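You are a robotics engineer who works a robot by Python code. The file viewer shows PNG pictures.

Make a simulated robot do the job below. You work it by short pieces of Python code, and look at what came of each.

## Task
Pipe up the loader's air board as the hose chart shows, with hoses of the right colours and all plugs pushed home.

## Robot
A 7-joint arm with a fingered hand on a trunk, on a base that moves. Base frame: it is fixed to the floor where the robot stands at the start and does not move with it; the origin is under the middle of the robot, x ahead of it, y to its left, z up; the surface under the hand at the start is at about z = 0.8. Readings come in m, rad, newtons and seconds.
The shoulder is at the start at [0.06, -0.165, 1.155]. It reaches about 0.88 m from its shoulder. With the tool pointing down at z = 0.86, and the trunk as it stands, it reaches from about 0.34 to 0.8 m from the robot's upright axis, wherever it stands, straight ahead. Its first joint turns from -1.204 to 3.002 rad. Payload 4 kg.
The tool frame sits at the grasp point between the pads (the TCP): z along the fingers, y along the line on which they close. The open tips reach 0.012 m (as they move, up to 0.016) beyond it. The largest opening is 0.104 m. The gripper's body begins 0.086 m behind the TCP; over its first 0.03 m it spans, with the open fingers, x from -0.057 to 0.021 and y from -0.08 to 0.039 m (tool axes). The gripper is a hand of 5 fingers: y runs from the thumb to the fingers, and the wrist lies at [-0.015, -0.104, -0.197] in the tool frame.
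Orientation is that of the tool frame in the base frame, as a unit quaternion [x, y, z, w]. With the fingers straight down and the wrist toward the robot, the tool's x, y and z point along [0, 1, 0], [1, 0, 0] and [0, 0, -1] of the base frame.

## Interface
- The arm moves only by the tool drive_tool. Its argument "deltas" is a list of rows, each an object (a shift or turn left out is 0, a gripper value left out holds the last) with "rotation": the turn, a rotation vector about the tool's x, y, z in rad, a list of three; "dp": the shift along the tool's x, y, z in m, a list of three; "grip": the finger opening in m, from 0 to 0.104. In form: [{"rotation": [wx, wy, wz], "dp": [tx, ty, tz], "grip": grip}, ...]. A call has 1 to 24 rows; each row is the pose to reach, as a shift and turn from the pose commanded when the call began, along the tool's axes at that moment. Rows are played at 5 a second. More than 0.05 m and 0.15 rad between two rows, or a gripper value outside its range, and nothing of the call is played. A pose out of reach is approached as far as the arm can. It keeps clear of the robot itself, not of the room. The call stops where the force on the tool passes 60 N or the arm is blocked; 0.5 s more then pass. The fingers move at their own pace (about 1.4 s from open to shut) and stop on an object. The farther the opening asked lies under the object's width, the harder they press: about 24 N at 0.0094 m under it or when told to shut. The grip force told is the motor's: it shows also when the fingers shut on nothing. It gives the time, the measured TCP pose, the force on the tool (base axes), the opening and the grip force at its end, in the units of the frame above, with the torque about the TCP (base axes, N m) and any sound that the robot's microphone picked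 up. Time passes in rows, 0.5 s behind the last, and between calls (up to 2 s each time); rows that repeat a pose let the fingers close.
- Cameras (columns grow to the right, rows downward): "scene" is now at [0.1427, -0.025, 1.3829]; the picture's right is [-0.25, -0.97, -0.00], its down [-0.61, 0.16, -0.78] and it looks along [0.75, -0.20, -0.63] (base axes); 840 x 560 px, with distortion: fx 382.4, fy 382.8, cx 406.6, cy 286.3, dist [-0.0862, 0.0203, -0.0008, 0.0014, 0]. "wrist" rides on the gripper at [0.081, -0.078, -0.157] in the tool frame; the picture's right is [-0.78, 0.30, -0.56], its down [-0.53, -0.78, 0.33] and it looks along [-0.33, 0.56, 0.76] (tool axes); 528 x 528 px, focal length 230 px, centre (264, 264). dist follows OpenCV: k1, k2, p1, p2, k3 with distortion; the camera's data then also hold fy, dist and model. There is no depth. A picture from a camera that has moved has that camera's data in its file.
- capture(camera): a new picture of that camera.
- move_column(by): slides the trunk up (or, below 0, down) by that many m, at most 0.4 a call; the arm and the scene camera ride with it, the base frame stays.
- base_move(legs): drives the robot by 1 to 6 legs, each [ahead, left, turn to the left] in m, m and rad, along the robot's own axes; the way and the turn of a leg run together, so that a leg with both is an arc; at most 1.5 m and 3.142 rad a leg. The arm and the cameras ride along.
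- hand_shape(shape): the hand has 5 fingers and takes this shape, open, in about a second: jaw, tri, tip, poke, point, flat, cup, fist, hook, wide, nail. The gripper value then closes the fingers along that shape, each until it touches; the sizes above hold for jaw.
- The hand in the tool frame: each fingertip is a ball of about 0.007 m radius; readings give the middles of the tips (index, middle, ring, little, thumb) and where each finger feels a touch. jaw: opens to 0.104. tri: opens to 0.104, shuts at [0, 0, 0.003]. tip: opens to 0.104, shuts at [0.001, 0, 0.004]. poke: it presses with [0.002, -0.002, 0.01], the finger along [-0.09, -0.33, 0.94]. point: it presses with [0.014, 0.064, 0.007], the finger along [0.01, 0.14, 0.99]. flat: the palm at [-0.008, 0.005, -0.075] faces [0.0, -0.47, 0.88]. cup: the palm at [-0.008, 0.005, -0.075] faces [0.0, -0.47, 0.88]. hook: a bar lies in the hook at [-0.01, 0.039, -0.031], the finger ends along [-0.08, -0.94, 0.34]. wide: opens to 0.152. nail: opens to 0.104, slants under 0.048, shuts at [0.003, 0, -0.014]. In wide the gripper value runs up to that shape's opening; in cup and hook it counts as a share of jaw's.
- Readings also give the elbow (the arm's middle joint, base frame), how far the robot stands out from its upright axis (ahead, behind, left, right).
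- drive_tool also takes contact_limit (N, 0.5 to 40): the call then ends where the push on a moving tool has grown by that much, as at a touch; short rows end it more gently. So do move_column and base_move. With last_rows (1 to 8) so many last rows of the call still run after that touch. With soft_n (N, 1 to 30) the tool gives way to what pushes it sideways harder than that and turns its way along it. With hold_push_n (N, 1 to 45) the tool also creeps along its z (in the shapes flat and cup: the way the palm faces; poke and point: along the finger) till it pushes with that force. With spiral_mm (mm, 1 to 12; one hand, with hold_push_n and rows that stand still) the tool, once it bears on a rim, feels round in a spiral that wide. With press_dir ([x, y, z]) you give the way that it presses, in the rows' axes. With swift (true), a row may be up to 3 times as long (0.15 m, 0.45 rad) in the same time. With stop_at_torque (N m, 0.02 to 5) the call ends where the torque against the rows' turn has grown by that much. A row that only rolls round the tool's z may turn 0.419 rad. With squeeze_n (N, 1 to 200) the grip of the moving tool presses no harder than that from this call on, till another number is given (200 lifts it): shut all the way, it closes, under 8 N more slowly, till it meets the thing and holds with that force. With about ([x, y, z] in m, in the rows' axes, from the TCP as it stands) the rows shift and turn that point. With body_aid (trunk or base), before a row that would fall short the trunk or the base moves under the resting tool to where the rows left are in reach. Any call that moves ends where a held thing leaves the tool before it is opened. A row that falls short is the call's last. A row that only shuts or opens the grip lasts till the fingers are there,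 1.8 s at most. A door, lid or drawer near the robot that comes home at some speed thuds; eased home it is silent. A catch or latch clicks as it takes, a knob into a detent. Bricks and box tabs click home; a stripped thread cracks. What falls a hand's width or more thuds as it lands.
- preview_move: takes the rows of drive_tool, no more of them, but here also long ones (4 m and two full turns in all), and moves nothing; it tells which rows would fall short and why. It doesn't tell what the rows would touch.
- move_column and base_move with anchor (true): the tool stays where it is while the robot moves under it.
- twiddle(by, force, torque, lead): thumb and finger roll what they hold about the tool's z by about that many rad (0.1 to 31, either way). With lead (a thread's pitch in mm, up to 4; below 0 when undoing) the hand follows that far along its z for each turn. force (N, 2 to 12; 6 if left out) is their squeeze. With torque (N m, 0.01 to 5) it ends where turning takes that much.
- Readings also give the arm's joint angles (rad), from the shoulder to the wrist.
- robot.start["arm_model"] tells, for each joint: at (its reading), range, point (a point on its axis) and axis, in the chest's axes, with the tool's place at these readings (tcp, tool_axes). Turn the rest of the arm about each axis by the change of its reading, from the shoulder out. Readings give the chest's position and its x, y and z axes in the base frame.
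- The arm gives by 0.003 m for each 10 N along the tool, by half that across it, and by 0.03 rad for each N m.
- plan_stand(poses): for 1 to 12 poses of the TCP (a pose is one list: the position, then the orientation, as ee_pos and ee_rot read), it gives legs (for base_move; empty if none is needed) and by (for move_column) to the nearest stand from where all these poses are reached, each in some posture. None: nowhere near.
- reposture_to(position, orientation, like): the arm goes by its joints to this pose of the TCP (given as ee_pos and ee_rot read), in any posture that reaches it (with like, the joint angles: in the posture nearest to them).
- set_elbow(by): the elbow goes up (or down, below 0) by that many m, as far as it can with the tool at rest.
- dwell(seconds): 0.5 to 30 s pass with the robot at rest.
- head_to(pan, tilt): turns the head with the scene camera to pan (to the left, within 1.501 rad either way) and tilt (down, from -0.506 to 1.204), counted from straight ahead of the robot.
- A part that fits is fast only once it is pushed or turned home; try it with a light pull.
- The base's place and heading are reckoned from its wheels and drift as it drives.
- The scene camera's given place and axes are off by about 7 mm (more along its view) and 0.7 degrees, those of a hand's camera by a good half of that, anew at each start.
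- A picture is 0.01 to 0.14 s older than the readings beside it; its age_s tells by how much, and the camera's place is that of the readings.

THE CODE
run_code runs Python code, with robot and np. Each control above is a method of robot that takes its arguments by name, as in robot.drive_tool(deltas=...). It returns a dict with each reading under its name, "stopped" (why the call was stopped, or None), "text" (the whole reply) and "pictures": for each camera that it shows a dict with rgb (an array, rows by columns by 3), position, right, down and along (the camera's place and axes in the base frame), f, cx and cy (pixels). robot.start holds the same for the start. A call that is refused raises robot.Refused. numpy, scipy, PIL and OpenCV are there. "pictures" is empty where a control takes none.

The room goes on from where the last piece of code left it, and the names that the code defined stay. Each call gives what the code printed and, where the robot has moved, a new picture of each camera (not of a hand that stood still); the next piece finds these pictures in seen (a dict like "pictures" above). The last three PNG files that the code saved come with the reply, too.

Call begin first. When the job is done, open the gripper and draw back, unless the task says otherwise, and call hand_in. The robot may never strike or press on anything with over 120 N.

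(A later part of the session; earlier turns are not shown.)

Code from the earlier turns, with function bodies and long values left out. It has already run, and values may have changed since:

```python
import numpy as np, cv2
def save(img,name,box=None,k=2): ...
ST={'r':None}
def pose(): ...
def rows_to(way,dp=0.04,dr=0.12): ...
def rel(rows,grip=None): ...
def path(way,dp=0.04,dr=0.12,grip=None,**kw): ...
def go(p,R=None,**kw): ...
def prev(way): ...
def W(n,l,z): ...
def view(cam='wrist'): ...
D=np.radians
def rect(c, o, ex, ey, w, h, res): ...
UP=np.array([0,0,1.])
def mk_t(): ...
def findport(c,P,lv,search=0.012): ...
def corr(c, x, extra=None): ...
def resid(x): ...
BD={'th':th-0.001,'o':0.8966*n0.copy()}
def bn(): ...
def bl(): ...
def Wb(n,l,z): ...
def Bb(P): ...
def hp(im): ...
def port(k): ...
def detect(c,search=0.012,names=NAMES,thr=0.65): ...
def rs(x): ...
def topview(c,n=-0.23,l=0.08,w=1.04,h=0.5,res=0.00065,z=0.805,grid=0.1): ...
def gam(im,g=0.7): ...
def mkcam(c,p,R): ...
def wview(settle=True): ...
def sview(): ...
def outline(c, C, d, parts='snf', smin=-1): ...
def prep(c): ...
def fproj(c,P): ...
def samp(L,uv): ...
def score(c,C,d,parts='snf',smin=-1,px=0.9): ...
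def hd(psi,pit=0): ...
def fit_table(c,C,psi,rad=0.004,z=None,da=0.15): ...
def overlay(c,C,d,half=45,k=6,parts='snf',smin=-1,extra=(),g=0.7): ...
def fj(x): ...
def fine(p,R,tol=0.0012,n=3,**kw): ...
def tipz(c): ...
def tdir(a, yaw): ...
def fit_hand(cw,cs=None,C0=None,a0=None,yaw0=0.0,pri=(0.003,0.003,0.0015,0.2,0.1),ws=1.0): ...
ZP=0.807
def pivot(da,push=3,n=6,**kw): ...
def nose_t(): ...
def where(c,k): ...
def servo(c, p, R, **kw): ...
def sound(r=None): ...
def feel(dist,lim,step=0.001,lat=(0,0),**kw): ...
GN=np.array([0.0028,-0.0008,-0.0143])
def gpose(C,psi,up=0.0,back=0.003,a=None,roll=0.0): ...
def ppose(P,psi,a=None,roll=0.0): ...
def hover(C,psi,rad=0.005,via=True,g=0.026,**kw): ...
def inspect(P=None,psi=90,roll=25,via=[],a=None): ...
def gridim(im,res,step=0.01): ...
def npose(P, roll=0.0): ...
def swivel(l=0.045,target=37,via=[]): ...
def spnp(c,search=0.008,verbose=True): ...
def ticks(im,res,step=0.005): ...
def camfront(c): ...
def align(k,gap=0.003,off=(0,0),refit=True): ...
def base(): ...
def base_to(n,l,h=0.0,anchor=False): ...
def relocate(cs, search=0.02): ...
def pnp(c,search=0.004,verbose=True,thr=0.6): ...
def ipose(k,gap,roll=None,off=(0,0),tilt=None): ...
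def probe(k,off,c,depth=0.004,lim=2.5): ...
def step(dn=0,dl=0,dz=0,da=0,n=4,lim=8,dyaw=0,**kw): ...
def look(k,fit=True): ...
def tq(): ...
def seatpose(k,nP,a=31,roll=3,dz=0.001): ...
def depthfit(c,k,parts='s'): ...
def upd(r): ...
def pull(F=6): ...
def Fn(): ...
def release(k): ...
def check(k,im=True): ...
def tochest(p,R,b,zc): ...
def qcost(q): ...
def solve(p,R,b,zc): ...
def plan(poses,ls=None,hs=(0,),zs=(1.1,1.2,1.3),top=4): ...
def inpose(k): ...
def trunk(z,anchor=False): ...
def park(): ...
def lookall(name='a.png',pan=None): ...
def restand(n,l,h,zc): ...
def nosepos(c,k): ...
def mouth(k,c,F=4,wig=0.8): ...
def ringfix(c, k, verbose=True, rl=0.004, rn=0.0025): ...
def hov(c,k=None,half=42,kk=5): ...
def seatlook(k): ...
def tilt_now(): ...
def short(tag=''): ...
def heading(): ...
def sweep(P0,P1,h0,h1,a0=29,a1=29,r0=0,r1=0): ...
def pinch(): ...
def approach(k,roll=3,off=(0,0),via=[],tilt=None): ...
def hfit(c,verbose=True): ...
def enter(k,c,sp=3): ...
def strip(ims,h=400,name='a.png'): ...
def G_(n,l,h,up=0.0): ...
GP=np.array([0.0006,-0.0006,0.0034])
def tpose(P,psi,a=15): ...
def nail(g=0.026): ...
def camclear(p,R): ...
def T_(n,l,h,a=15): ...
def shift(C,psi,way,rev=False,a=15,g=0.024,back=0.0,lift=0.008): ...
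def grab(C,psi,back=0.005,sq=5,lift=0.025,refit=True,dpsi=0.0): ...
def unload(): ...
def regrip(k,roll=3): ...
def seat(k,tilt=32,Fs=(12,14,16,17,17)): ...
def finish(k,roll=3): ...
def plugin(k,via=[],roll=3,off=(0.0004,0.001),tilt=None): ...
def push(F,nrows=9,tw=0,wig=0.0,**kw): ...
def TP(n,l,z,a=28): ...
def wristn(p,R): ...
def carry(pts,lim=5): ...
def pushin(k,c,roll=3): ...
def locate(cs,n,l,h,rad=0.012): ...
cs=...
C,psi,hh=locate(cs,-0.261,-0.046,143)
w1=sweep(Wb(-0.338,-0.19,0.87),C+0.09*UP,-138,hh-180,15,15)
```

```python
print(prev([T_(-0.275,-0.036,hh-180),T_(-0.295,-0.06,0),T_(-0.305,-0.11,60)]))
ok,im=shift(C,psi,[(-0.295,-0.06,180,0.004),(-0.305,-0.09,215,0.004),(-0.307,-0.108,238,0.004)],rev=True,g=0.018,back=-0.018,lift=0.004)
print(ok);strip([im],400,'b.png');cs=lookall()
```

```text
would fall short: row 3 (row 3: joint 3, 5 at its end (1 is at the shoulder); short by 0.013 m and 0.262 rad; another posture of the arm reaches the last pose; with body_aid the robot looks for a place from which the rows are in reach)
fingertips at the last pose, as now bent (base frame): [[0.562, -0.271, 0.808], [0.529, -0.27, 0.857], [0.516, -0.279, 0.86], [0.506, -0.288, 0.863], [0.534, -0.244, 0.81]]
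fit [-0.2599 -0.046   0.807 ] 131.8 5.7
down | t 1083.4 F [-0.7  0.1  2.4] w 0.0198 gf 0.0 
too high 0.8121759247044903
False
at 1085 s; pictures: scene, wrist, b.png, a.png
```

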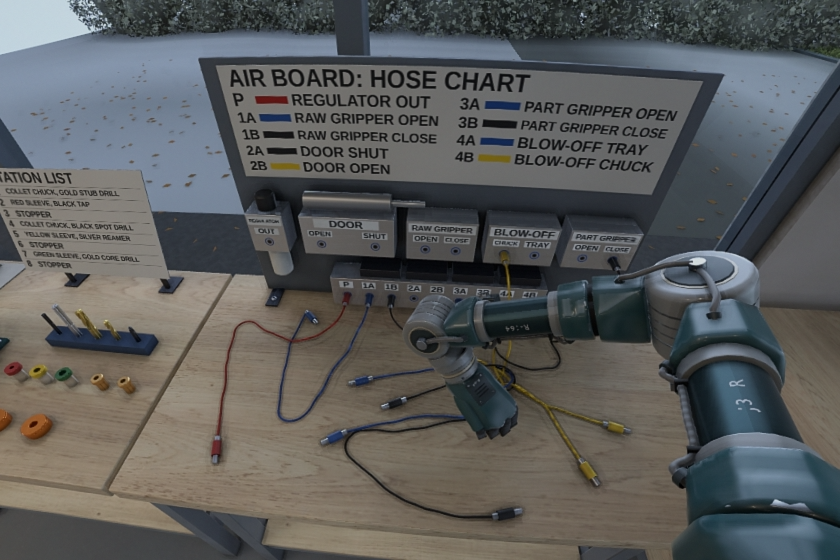

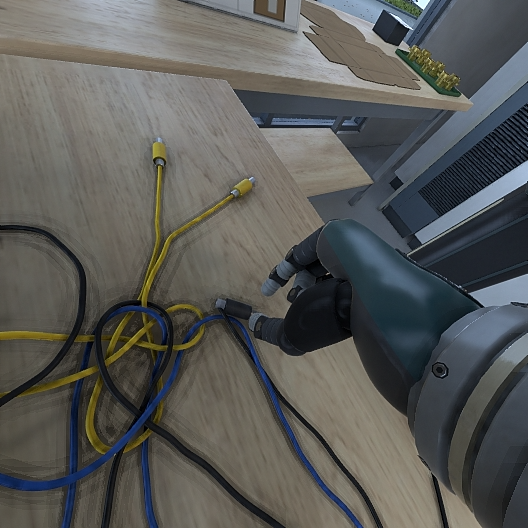

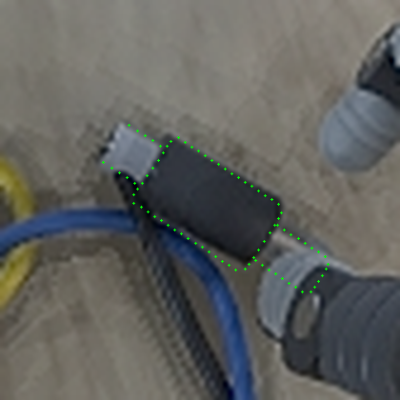

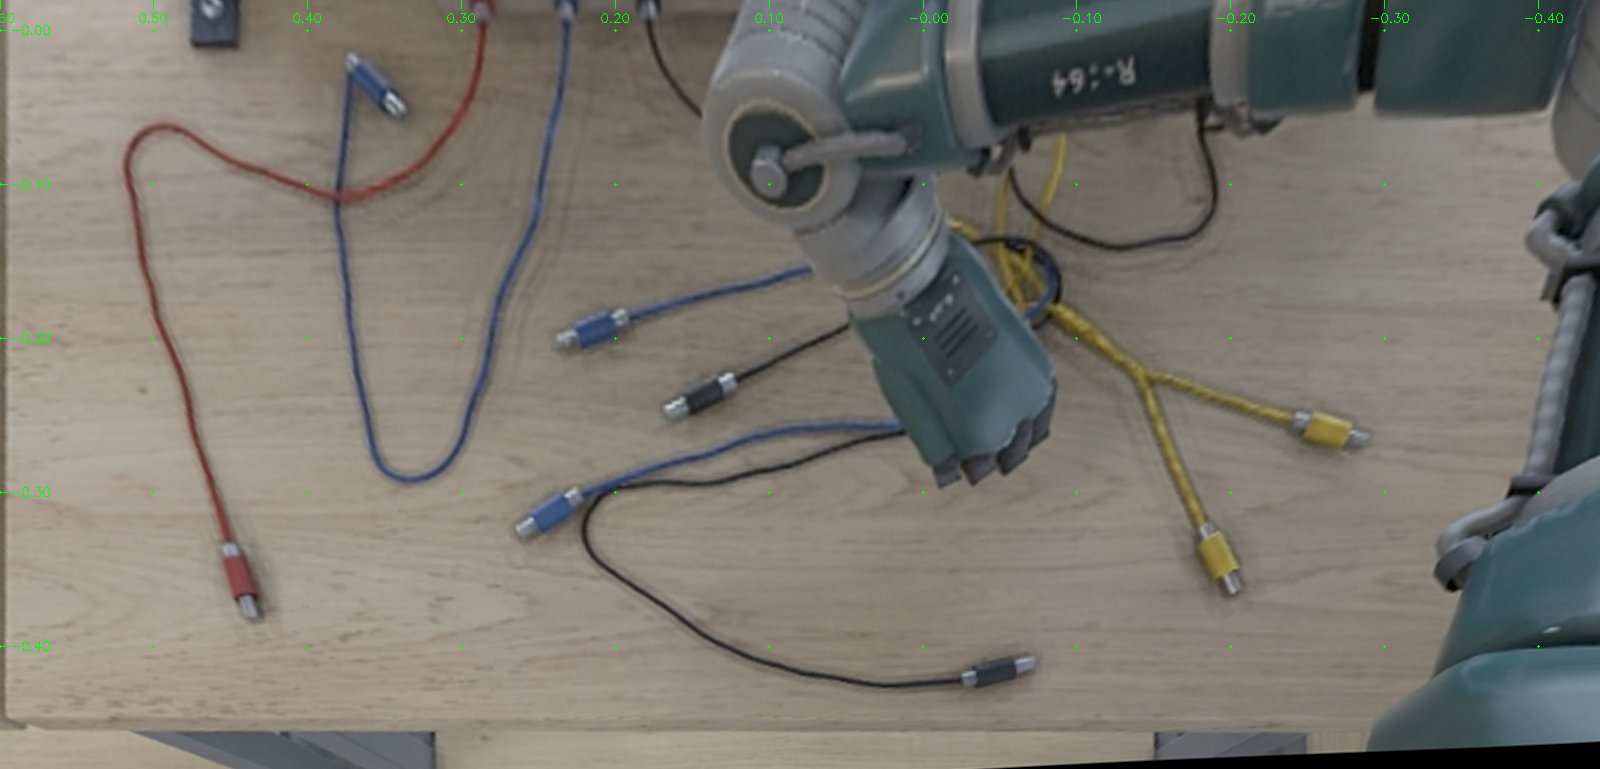

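```python
c=wview();C2,psi2,sc=fit_table(c,C,BD['th']+D(141),rad=0.004,da=0.06);print(Bb(C2),np.degrees(psi2-BD['th']),sc)
im=overlay(c,C2,hd(psi2),42,5)
P=C2+0.019*hd(psi2);hp_=psi2+np.pi
P=P+0.0012*hd(hp_-np.pi/2)   # a little to the index side
go(*tpose(P+0.016*UP,hp_,15),dp=0.008,grip=0.018,contact_limit=3)
p,R=tpose(P-0.002*UP,hp_,15);upd(robot.drive_tool(deltas=rel(rows_to([(p,R)],0.0015)),contact_limit=2.0));short('down')
p,R=pose();zt=(p+R@GP)[2];print(zt)
c=wview(False);strip([im,overlay(c,C2,hd(psi2),42,5)],400,'a.png')
```

```text
[-0.2615 -0.0465  0.807 ] 138.11837025855723 5.9435133934021
down | t 1089.2 F [ 0.  -0.5  0.9] w 0.0193 gf 0.2 
0.8106679243359811
at 1089 s; pictures: scene, wrist, a.png
```

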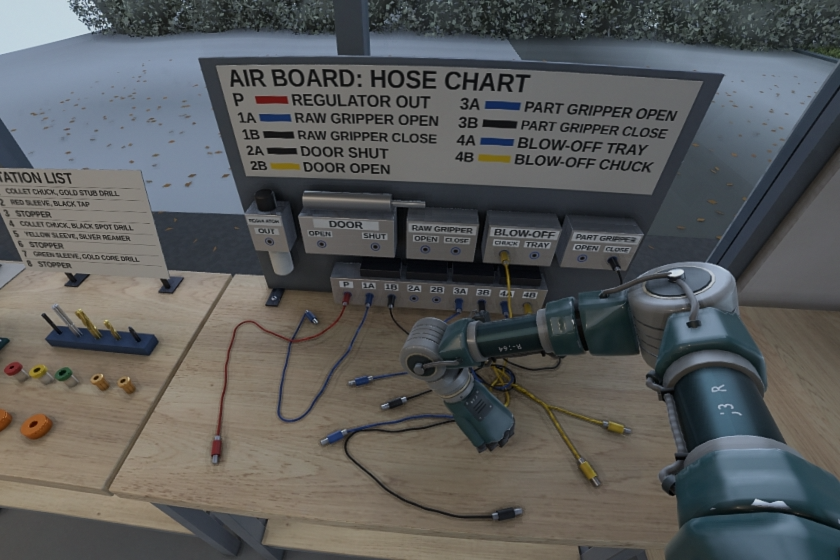

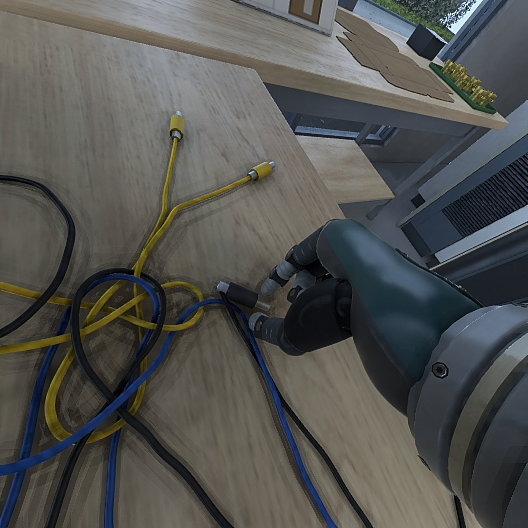

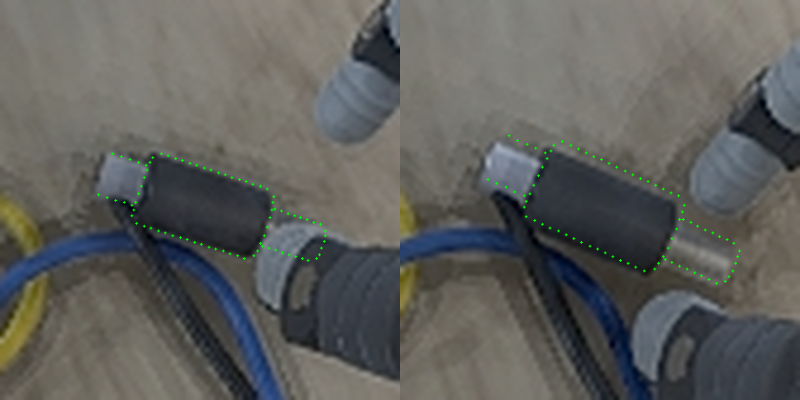

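```python
p,R=pose();dn=(R.T@-UP).tolist()
upd(robot.drive_tool(deltas=[{'grip':0.0}]*7,hold_push_n=2,press_dir=dn,squeeze_n=4));short('shut')
p,R=pose();zt=(p+R@GP)[2];print(zt)
way=[(p+0.003*UP,R)]+[tpose(Wb(n,l,zt+0.003),BD['th']+D(h-180),15) for n,l,h in [(-0.295,-0.058,172),(-0.303,-0.085,200),(-0.305,-0.115,215)]]
print(prev(way))
ok=path(way,dp=0.01,dr=0.08);short('moved')
c=wview(False);strip([c['rgb'][200:400,150:350]],400,'b.png')
upd(robot.drive_tool(deltas=[{'grip':0.024}]));p,R=pose();go(p+0.07*UP,R,dp=0.015)
```

```text
shut | t 1092.6 F [0.1 0.2 2.3] w 0.0039 gf 3.9 x---x
0.8091679243359812
every row is in reach
fingertips at the last pose, as now bent (base frame): [[0.551, -0.272, 0.811], [0.524, -0.267, 0.866], [0.506, -0.272, 0.868], [0.494, -0.276, 0.871], [0.544, -0.256, 0.812]]
moved | t 1097.7 F [-0.3 -0.2 -0.3] w 0.0051 gf 4.1 x---x
at 1101 s; pictures: scene, wrist, b.png
```

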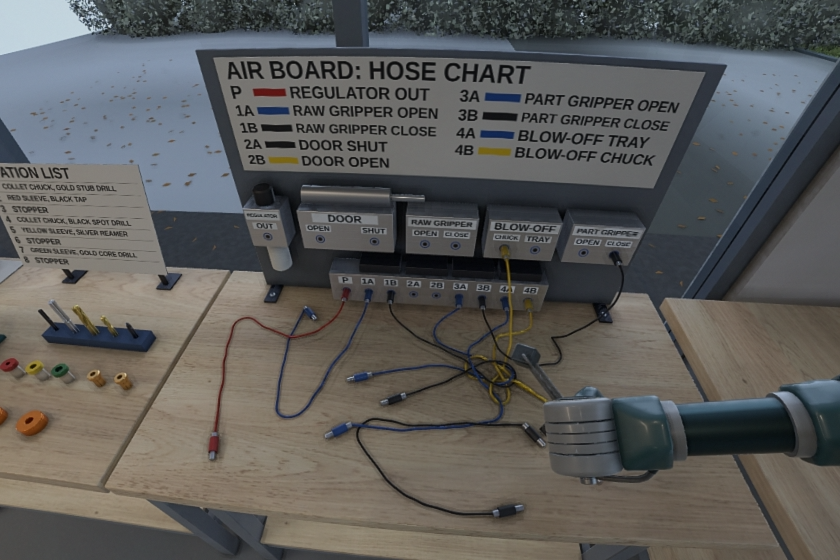

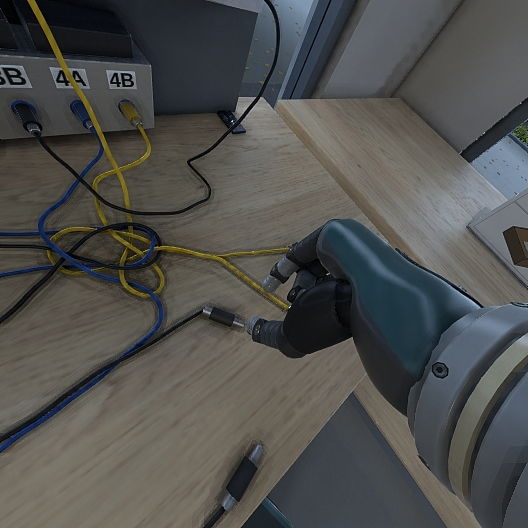

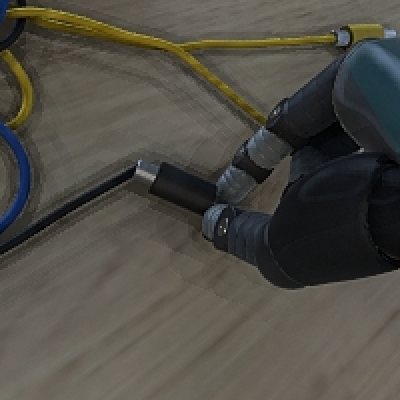

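```python
A=D(24)
go(*ppose(Wb(-0.26,-0.25,1.02),BD['th']+D(10),D(27)));nail()
cs=lookall()
Ck,pk,hk=locate(cs,-0.29,-0.10,-138);Cy,py,hy=locate(cs,-0.342,-0.19,-152)
o=plan([gpose(Ck,pk),gpose(Cy,py),inpose('2A'),inpose('2B')],ls=[0.08,0.15,0.22,0.3,0.38],hs=(0,14),zs=(1.15,1.22,1.3),top=6)
```

```text
plug [-0.289 -0.104] -141.0 7.1
plug [-0.342 -0.191] -153.4 8.3
10.1 [-0.74  0.22] 14 1.22 [[1.1, 1.1, -1.7, 1.1, -1.1, 1.6, 1.2], [1.0, 1.3, -1.7, 1.1, -1.0, 1.6, 1.1], [1.4, 0.5, -2.0, 1.2, -2.3, 1.4, -0.2], [1.4, 0.6, -1.9, 1.2, -2.3, 1.4, -0.2]]
11.1 [-0.74  0.15] 14 1.15 [[1.2, 1.1, -1.6, 1.4, -1.1, 1.7, 1.4], [1.1, 1.4, -1.6, 1.4, -1.0, 1.6, 1.4], [1.5, 0.4, -2.0, 1.2, -2.1, 1.5, -0.2], [1.5, 0.5, -2.0, 1.3, -2.2, 1.5, -0.2]]
11.2 [-0.74  0.15] 14 1.22 [[1.1, 1.0, -1.6, 1.2, -1.1, 1.6, 1.3], [1.0, 1.3, -1.6, 1.3, -1.0, 1.5, 1.3], [1.4, 0.3, -1.9, 1.0, -2.2, 1.5, -0.2], [1.4, 0.5, -2.0, 1.1, -2.3, 1.4, -0.2]]
11.2 [-0.74  0.22] 14 1.3 [[0.9, 0.9, -1.6, 0.8, -1.1, 1.6, 1.0], [0.8, 1.1, -1.7, 0.8, -0.9, 1.5, 0.9], [1.2, 0.4, -2.0, 0.9, -2.3, 1.3, -0.2], [1.2, 0.5, -2.0, 1.0, -2.4, 1.2, -0.2]]
13.0 [-0.74  0.08] 14 1.15 [[1.2, 1.0, -1.6, 1.4, -1.1, 1.6, 1.6], [1.1, 1.3, -1.6, 1.6, -1.0, 1.5, 1.6], [1.5, 0.2, -2.0, 1.0, -2.1, 1.5, -0.2], [1.5, 0.3, -2.0, 1.1, -2.1, 1.5, -0.2]]
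13.0 [-0.74  0.22] 14 1.15 [[1.3, 1.2, -1.7, 1.3, -1.1, 1.7, 1.3], [1.2, 1.4, -1.8, 1.2, -1.0, 1.7, 1.2], [1.5, 0.6, -2.0, 1.3, -2.2, 1.5, -0.2], [1.5, 0.7, -2.0, 1.4, -2.2, 1.5, -0.2]]
at 1106 s; pictures: scene, wrist, a.png
```

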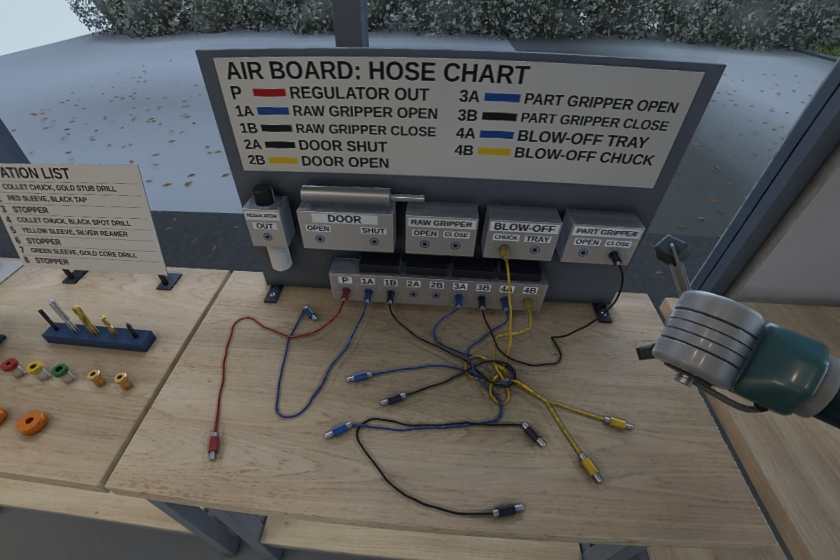

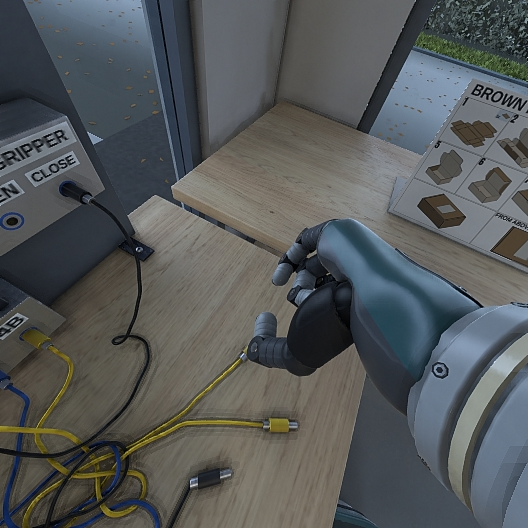

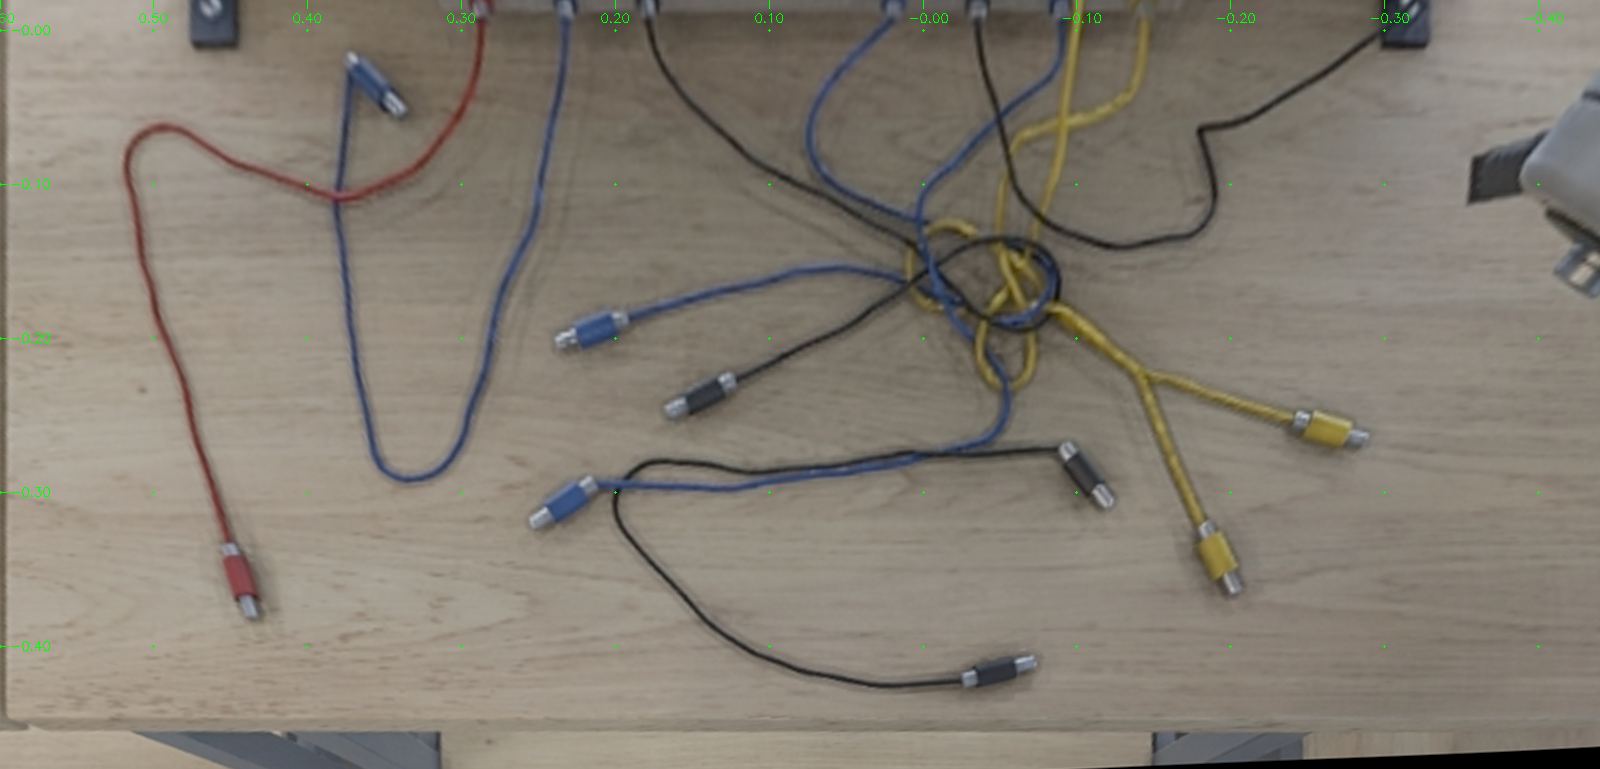

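```python
go(*ppose(Wb(-0.19,-0.08,1.02),BD['th']+D(30),D(27)))
restand(-0.74,0.22,14,1.22);print(base())
```

```text
base [-0.7428  0.2182  0.2545] None
relocate 14 [1.1 2.3 6.7] rms 0.18
relocate 14 [-0.   0.   0.1] rms 0.18
[-0.7425  0.2211  0.2478]
at 1111 s; pictures: scene, wrist
```

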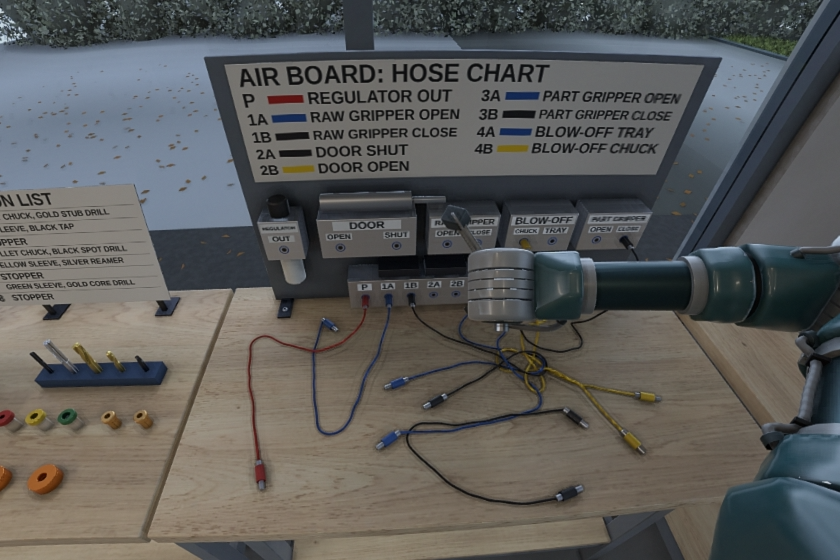

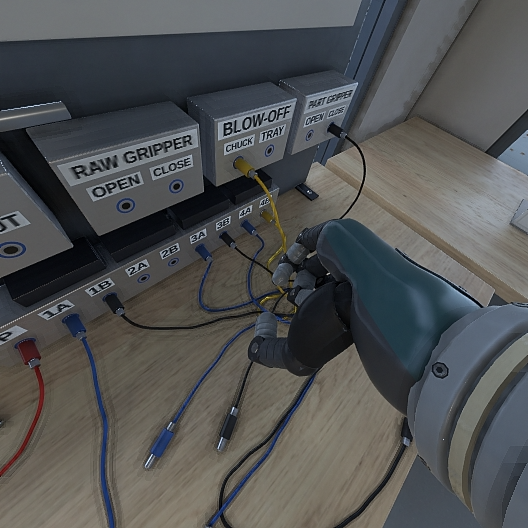

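```python
def pick(n,l,h,h0,a=24,dpsi=0,back=0.005,pre=[]):
    global A
    A=D(a);cs=spnp(sview(),verbose=False);C,psi,hh=locate(cs,n,l,h)
    w1=pre+sweep(pinch() if not pre else pre[-1][0]+pre[-1][1]@GN,C+0.07*UP,h0,hh+dpsi,27,a)
    t=prev(w1+[gpose(C,psi+D(dpsi),-0.004)]);print(t.split('\n')[0],[wristn(*w).tolist() for w in w1])
    if not t.startswith('every'):return False
    if not path(w1):return False
    if not go(*gpose(C,psi+D(dpsi),0.022),grip=0.026,contact_limit=4):return False
    c=wview();C,psi,sc=fit_table(c,C,psi,rad=0.005);print('fit',Bb(C),round(np.degrees(psi-BD['th']),1),round(sc,1))
    if sc<4.5: strip([overlay(c,C,hd(psi),60,4)],400,'a.png');return False
    ok,im0=grab(C,psi,dpsi=dpsi,back=back);strip([im0],400,'a.png');return ok
go(*ppose(Wb(-0.27,-0.1,0.98),BD['th']+D(0),D(27)))
print(pick(-0.342,-0.191,-153,0))
```

```text
plug [-0.342 -0.19 ] -152.6 7.6
every row is in reach [[-0.298, 0.019, 1.11], [-0.227, -0.029, 1.085], [-0.191, -0.126, 1.061], [-0.214, -0.24, 1.037]]
fit [-0.3421 -0.1897  0.807 ] -153.3 7.3
fit [-0.3416 -0.1895  0.807 ] -153.3 7.6
down | t 1127.2 F [ 0.3 -0.2  2.6] w 0.0265 gf 0.0 ----x
lift (tips z 0.8074) | t 1131.1 F [ 0.   0.2 -0.1] w 0.0091 gf 5.4 x---x
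hand: C [ 6.1  0.3 -9.4] yaw -3.2 sc 7.3
True
at 1131 s; pictures: scene, wrist, a.png
```

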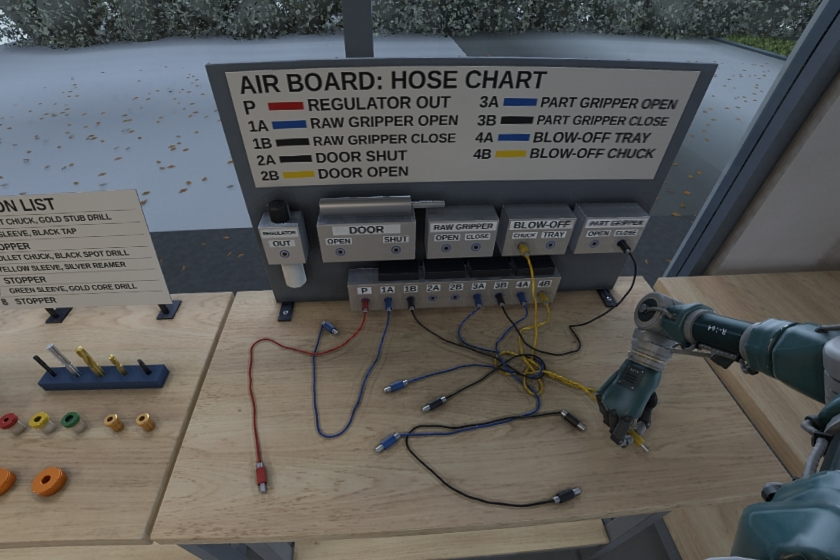

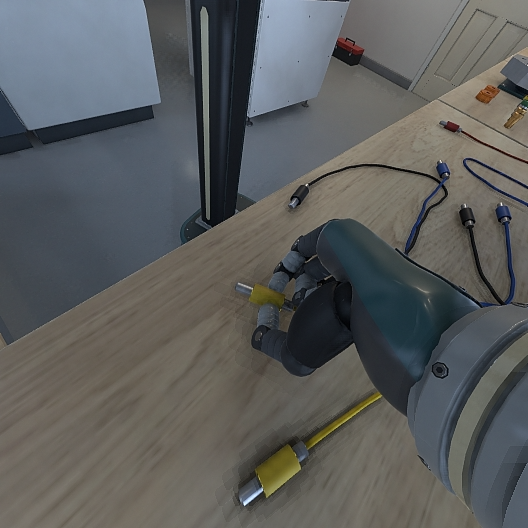

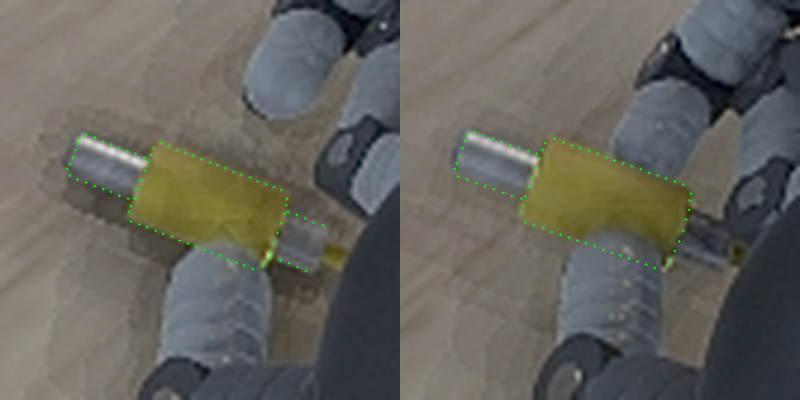

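```python
ok=carry([(-0.31,-0.16,0.89,-125),(-0.27,-0.08,0.93,-90),(-0.23,0.0,0.92,-50),(-0.17,0.05,0.90,-15),(-0.11,0.085,0.88,10)],lim=4);print(ok)
c=pnp(wview());hfit(c);strip([hov(c,'2B')],400,'a.png')
```

```text
at -0.31,-0.16,0.89,-125 | t 1132.7 F [-0.1 -0.3  0.2] w 0.0089 gf 5.1 x---x
at -0.27,-0.08,0.93,-90 | t 1134.4 F [ 0.2 -1.   0. ] w 0.0089 gf 5.3 x---x
at -0.23,0.0,0.92,-50 | t 1136.4 F [-0.5  0.1  0.6] w 0.0089 gf 5.6 x---x
at -0.17,0.05,0.9,-15 | t 1138.2 F [0.4 0.7 0.3] w 0.0087 gf 5.9 x---x
at -0.11,0.085,0.88,10 | t 1139.8 F [ 0.2  0.  -0.3] w 0.0087 gf 5.4 x---x
True
pnp 4 dx mm [ 0.6  0.7 -0. ] rms 0.04
hand: C [ 5.3 -0.1 -9.7] yaw -1.6 sc 6.3
at 1140 s; pictures: scene, wrist, a.png
```

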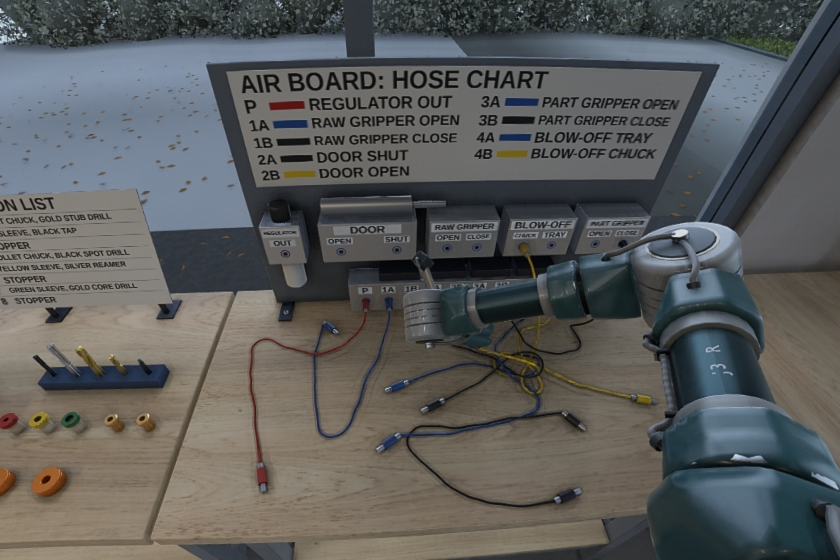

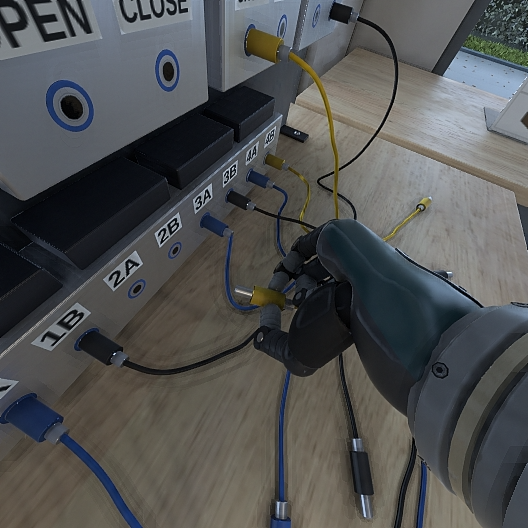

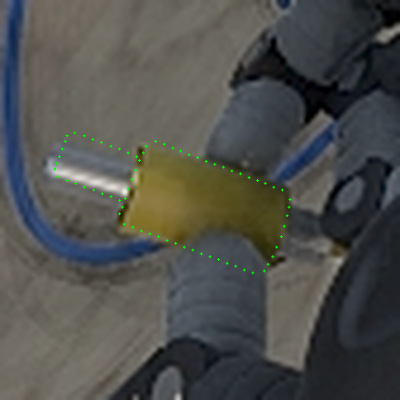

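```python
ok=carry([(-0.075,0.115,0.875,10)],lim=4)
c,ims=approach('2B',5,(0.0004,0.001),[],None);short('appr');print(ST['r']['joint angles']);strip(ims,450,'a.png')
```

```text
at -0.075,0.115,0.875,10 | t 1141.1 F [-0.1  0.8 -0.2] w 0.0087 gf 5.8 x---x
pnp 2 dx mm [ 0.7 -0.1  0.1] rms 0.01
hand: C [ 5.9 -0.2 -9.5] yaw -4.9 sc 6.7
nose vs 2B: n,l,z mm [-32.4   2.7   0.6] yaw 2.2 pitch 8.1
ring score 0.194 dl,dn 0.0 0.2
nose vs 2B: n,l,z mm [-14.6   3.2  -0.4] yaw 3.1 pitch 8.1
ring score 0.149 dl,dn 0.0 -0.0
nose vs 2B: n,l,z mm [-4.4  1.7  1.5] yaw 3.9 pitch 8.5
ring score 0.149 dl,dn 0.0 0.2
nose vs 2B: n,l,z mm [-4.  -0.8  0.1] yaw 2.9 pitch 8.4
ring score 0.15 dl,dn 0.0 -0.0
nose vs 2B: n,l,z mm [-5.  -0.1  1.4] yaw 2.7 pitch 8.2
cam front -0.0184
appr | t 1148.1 F [-0.5 -0.1 -0.4] w 0.0077 gf 8.9 x---x
[1.396, 0.628, -1.962, 1.257, -2.248, 1.405, -0.171]
at 1148 s; pictures: scene, wrist, a.png
```

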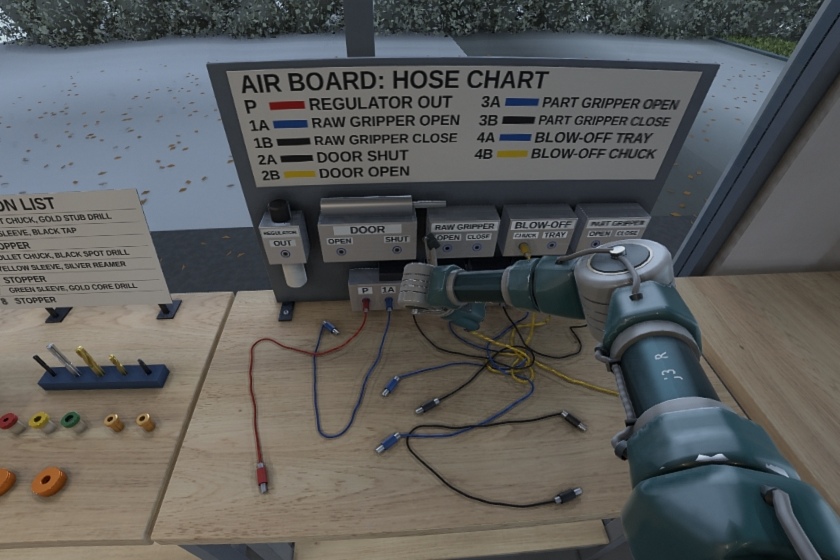

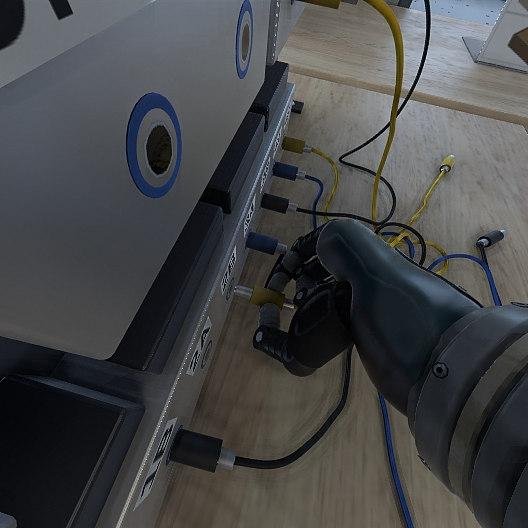

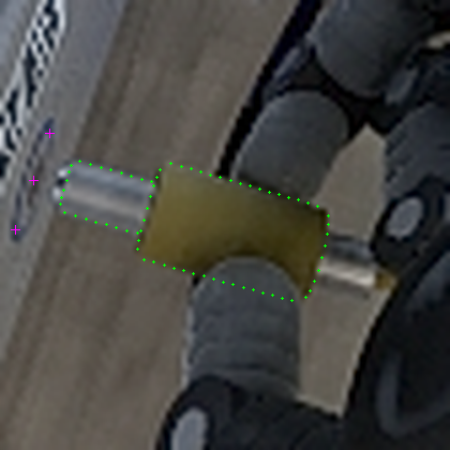

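```python
pushin('2B',c,5)
```

```text
feel moved [ 3.7 -0.4 -0.2] stop=True | t 1149.9 F [-1.1  0.2 -0.3] w 0.0069 gf 14.5 x---x
   >> 1153.6 the tool went since the first touch: [0.0056, -0.0027, 0.0014]
stopped in row 4: it sank and bears again, or is held from two sides; the commanded pose i | t 1153.6 F [-4.4 -0.7  0. ] w 0.0057 gf 24.3 x---x
hand: C [  3.7  -0.9 -10.3] yaw -6.3 sc 5.3
nose vs 2B: n,l,z mm [ 3.4 -1.5  2.6] yaw 2.0 pitch 9.8
   gap 10.4 sc 4.1 pinch [-24.4  -2.8   0.9] tq [-0.03 -0.01 -0.02] cam -0.013
step [-1.5  1.1  2.1] stop=False | t 1154.7 F [-3.8 -1.9 -2.8] w 0.0058 gf 24.0 x---x
push 12: [ 5.8 -0.8  1.3]  | t 1158.3 F [-12.3   0.5  -1.3] w 0.0059 gf 24.0 x---x
   gap 7.2 sc 5.1 pinch [-20.6  -0.5   3.6] tq [-0.01  0.06 -0.07] cam -0.0108
step [ 0.5 -1.1 -0.4] stop=False | t 1159.2 F [-10.8  -2.3   0.2] w 0.006 gf 23.9 x---x
push 14: [ 1.1  1.5 -1.5]  | t 1162.8 F [-15.4  -0.    1.9] w 0.0063 gf 23.5 x---x
   gap 5.2 sc 5.5 pinch [-18.3   0.1   3. ] tq [-0.05  0.1  -0.04] cam -0.0094
   >> 1166.5 heard: snap
push 16: [ 4.1 -0.6  0.2]  | t 1166.5 F [-14.1  -1.3   1.4] w 0.0065 gf 24.0 x---x
   gap 2.0 sc 4.8 pinch [-14.9   0.1   3.2] tq [-0.04  0.06 -0.08] cam -0.0056
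push 15: [ 0.  -0.6 -0.3]  | t 1168.5 F [-14.4  -0.8   1.7] w 0.0064 gf 24.0 x---x
   gap 1.0 sc 4.9 pinch [-13.5  -0.    2.7] tq [-0.04  0.06 -0.07] cam -0.0044
step [-2.2  1.   0.1] stop=False | t 1169.3 F [-3.4  0.   0.7] w 0.0059 gf 23.8 x---x
step [ 0.4 -0.8  2.1] stop=False | t 1170.2 F [-0.8 -1.2 -0.1] w 0.0055 gf 11.3 x---x
released | t 1173.2 F [-0.5 -0.4 -0.2] w 0.0195 gf 0.1 
pnp 4 dx mm [ 0.2 -0.3  0.3] rms 0.05
CHECK 2B gap -2.0 sc 8.3
2B OK
at 1175 s; pictures: scene, wrist, a.png
```

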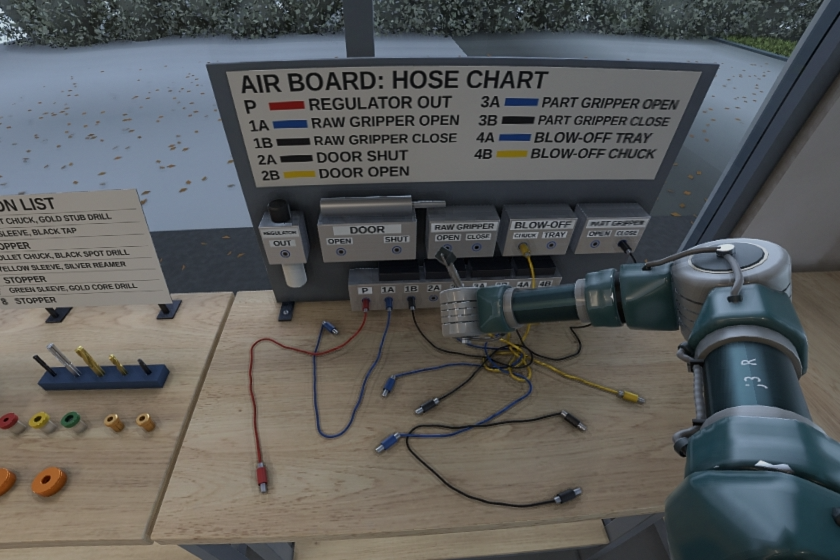

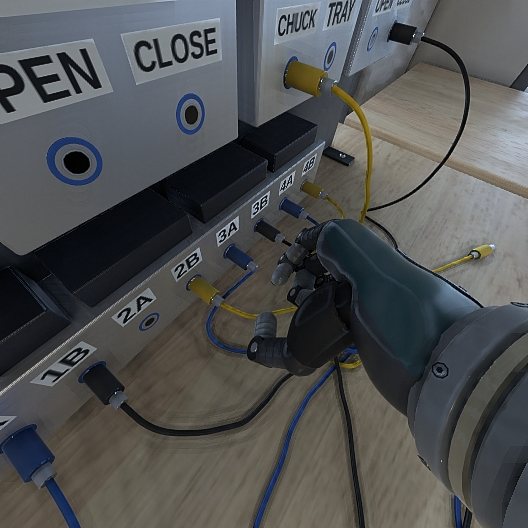

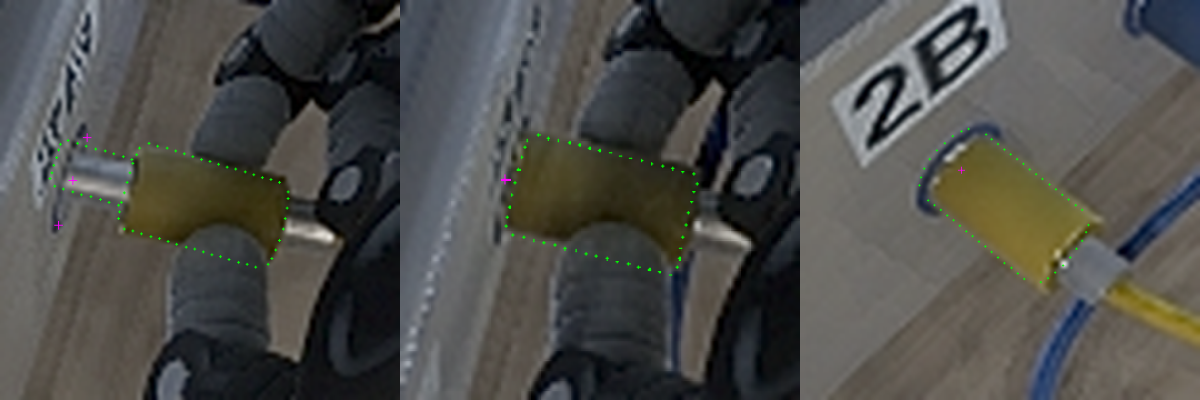

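```python
path([ppose(Wb(-0.17,0.05,0.97),BD['th']+D(20),D(27)),ppose(Wb(-0.24,-0.2,1.05),BD['th']+D(10),D(27))])
cs=lookall()
```

```text
at 1178 s; pictures: scene, wrist, a.png
```

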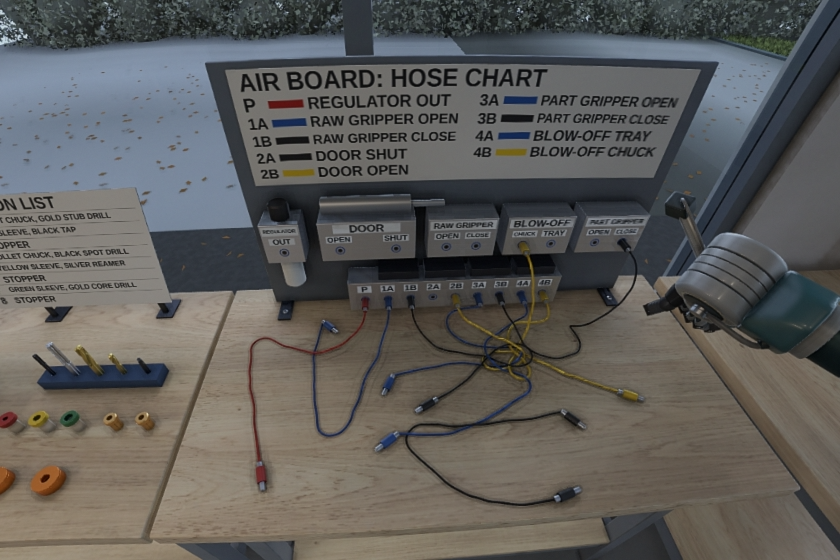

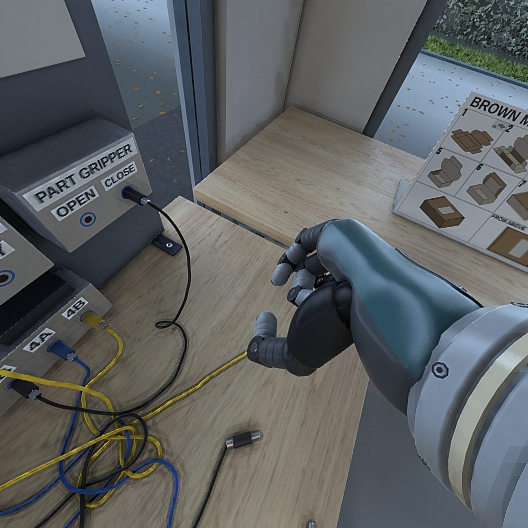

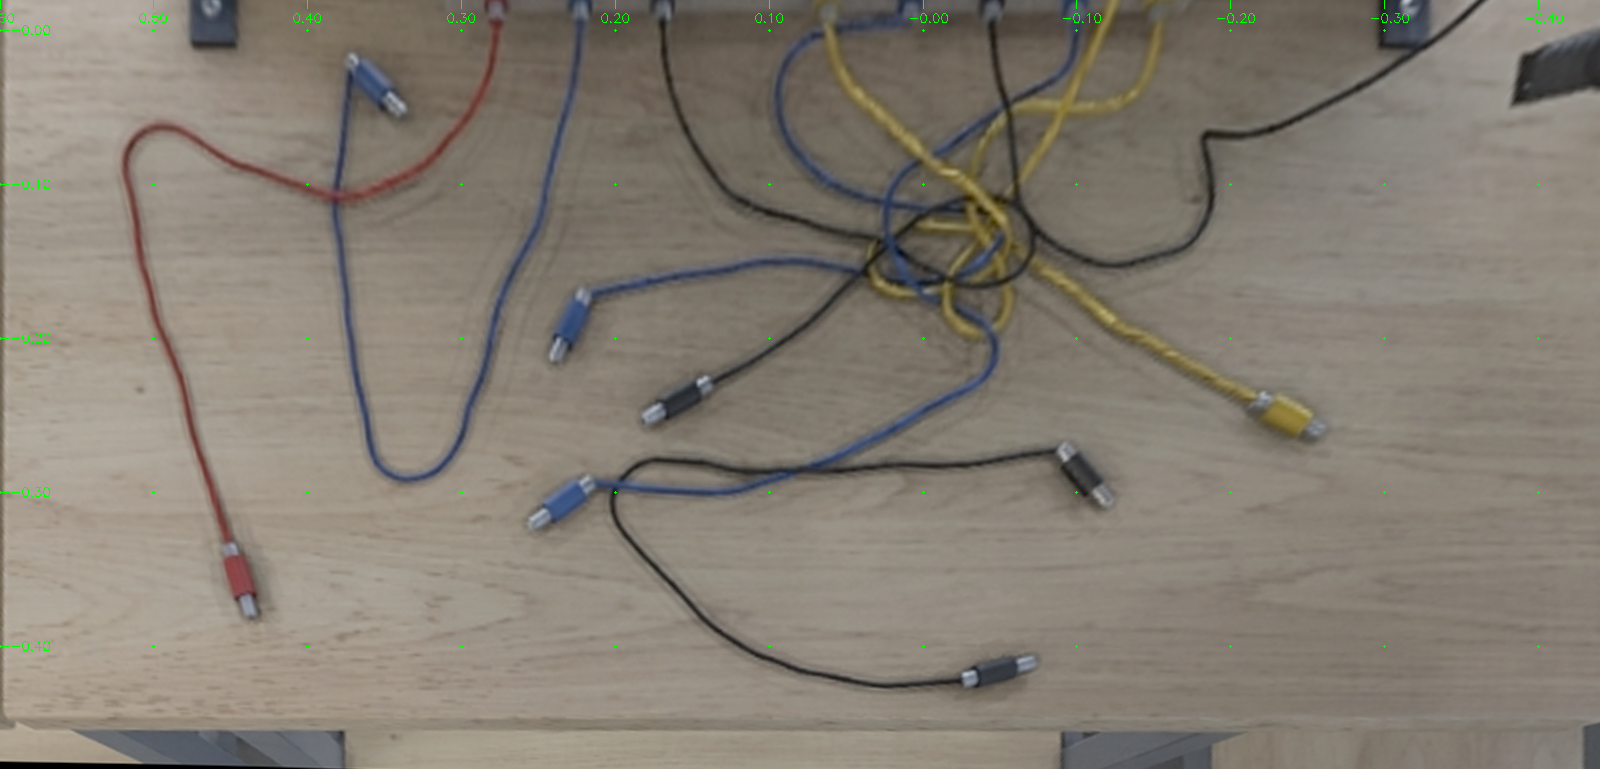

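```python
A=D(24)
for hq in (88,105,120):
    print(hq);o=plan([G_(-0.215,0.17,hq),inpose('RCLOSE')],ls=[0.22,0.3,0.38,0.46,0.54,0.62],hs=(0,14,30,45),zs=(1.12,1.22,1.32),top=3)
print(prev([ppose(Wb(-0.24,0.1,0.95),BD['th']+D(-30),D(20)),T_(-0.24,0.16,-60),T_(-0.215,0.17,-92)]))
```

```text
88
6.8 [-0.76  0.38] 45 1.32 [[0.1, 1.5, -1.6, 1.5, 1.9, 0.7, 0.6], [1.2, 1.7, -1.8, 1.3, -2.2, 1.1, -0.7]]
6.9 [-0.76  0.46] 45 1.32 [[0.1, 1.5, -1.8, 1.3, 1.7, 0.8, 0.9], [1.2, 1.7, -1.9, 1.1, -2.0, 0.9, -0.8]]
7.4 [-0.76  0.54] 30 1.22 [[0.4, 1.7, -1.6, 1.4, 1.0, 0.5, 1.3], [1.4, 1.5, -1.6, 1.0, -2.1, 1.1, -1.2]]
105
6.8 [-0.76  0.46] 30 1.32 [[0.0, 1.4, -1.1, 1.2, 0.6, 0.5, 1.4], [1.2, 1.4, -1.7, 1.1, -2.2, 1.1, -0.9]]
6.8 [-0.76  0.38] 45 1.32 [[-0.1, 1.5, -1.4, 1.4, 1.4, 0.6, 0.9], [1.2, 1.7, -1.8, 1.3, -2.2, 1.1, -0.7]]
6.9 [-0.76  0.3 ] 45 1.32 [[-0.0, 1.5, -1.2, 1.5, 1.7, 0.5, 0.5], [1.2, 1.6, -1.7, 1.4, -2.2, 1.2, -0.5]]
120
6.8 [-0.76  0.46] 30 1.32 [[0.1, 1.3, -1.1, 1.0, 0.1, 0.7, 1.6], [1.2, 1.4, -1.7, 1.1, -2.2, 1.1, -0.9]]
6.8 [-0.76  0.38] 45 1.32 [[-0.0, 1.5, -1.4, 1.2, 1.0, 0.7, 1.1], [1.2, 1.7, -1.8, 1.3, -2.2, 1.1, -0.7]]
6.9 [-0.76  0.3 ] 45 1.32 [[-0.0, 1.5, -1.2, 1.4, 1.0, 0.5, 0.9], [1.2, 1.6, -1.7, 1.4, -2.2, 1.2, -0.5]]
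every row is in reach
fingertips at the last pose, as now bent (base frame): [[0.688, -0.005, 0.825], [0.717, 0.008, 0.854], [0.724, 0.024, 0.858], [0.729, 0.036, 0.862], [0.727, -0.016, 0.827]]
at 1178 s; pictures: scene, wrist
```

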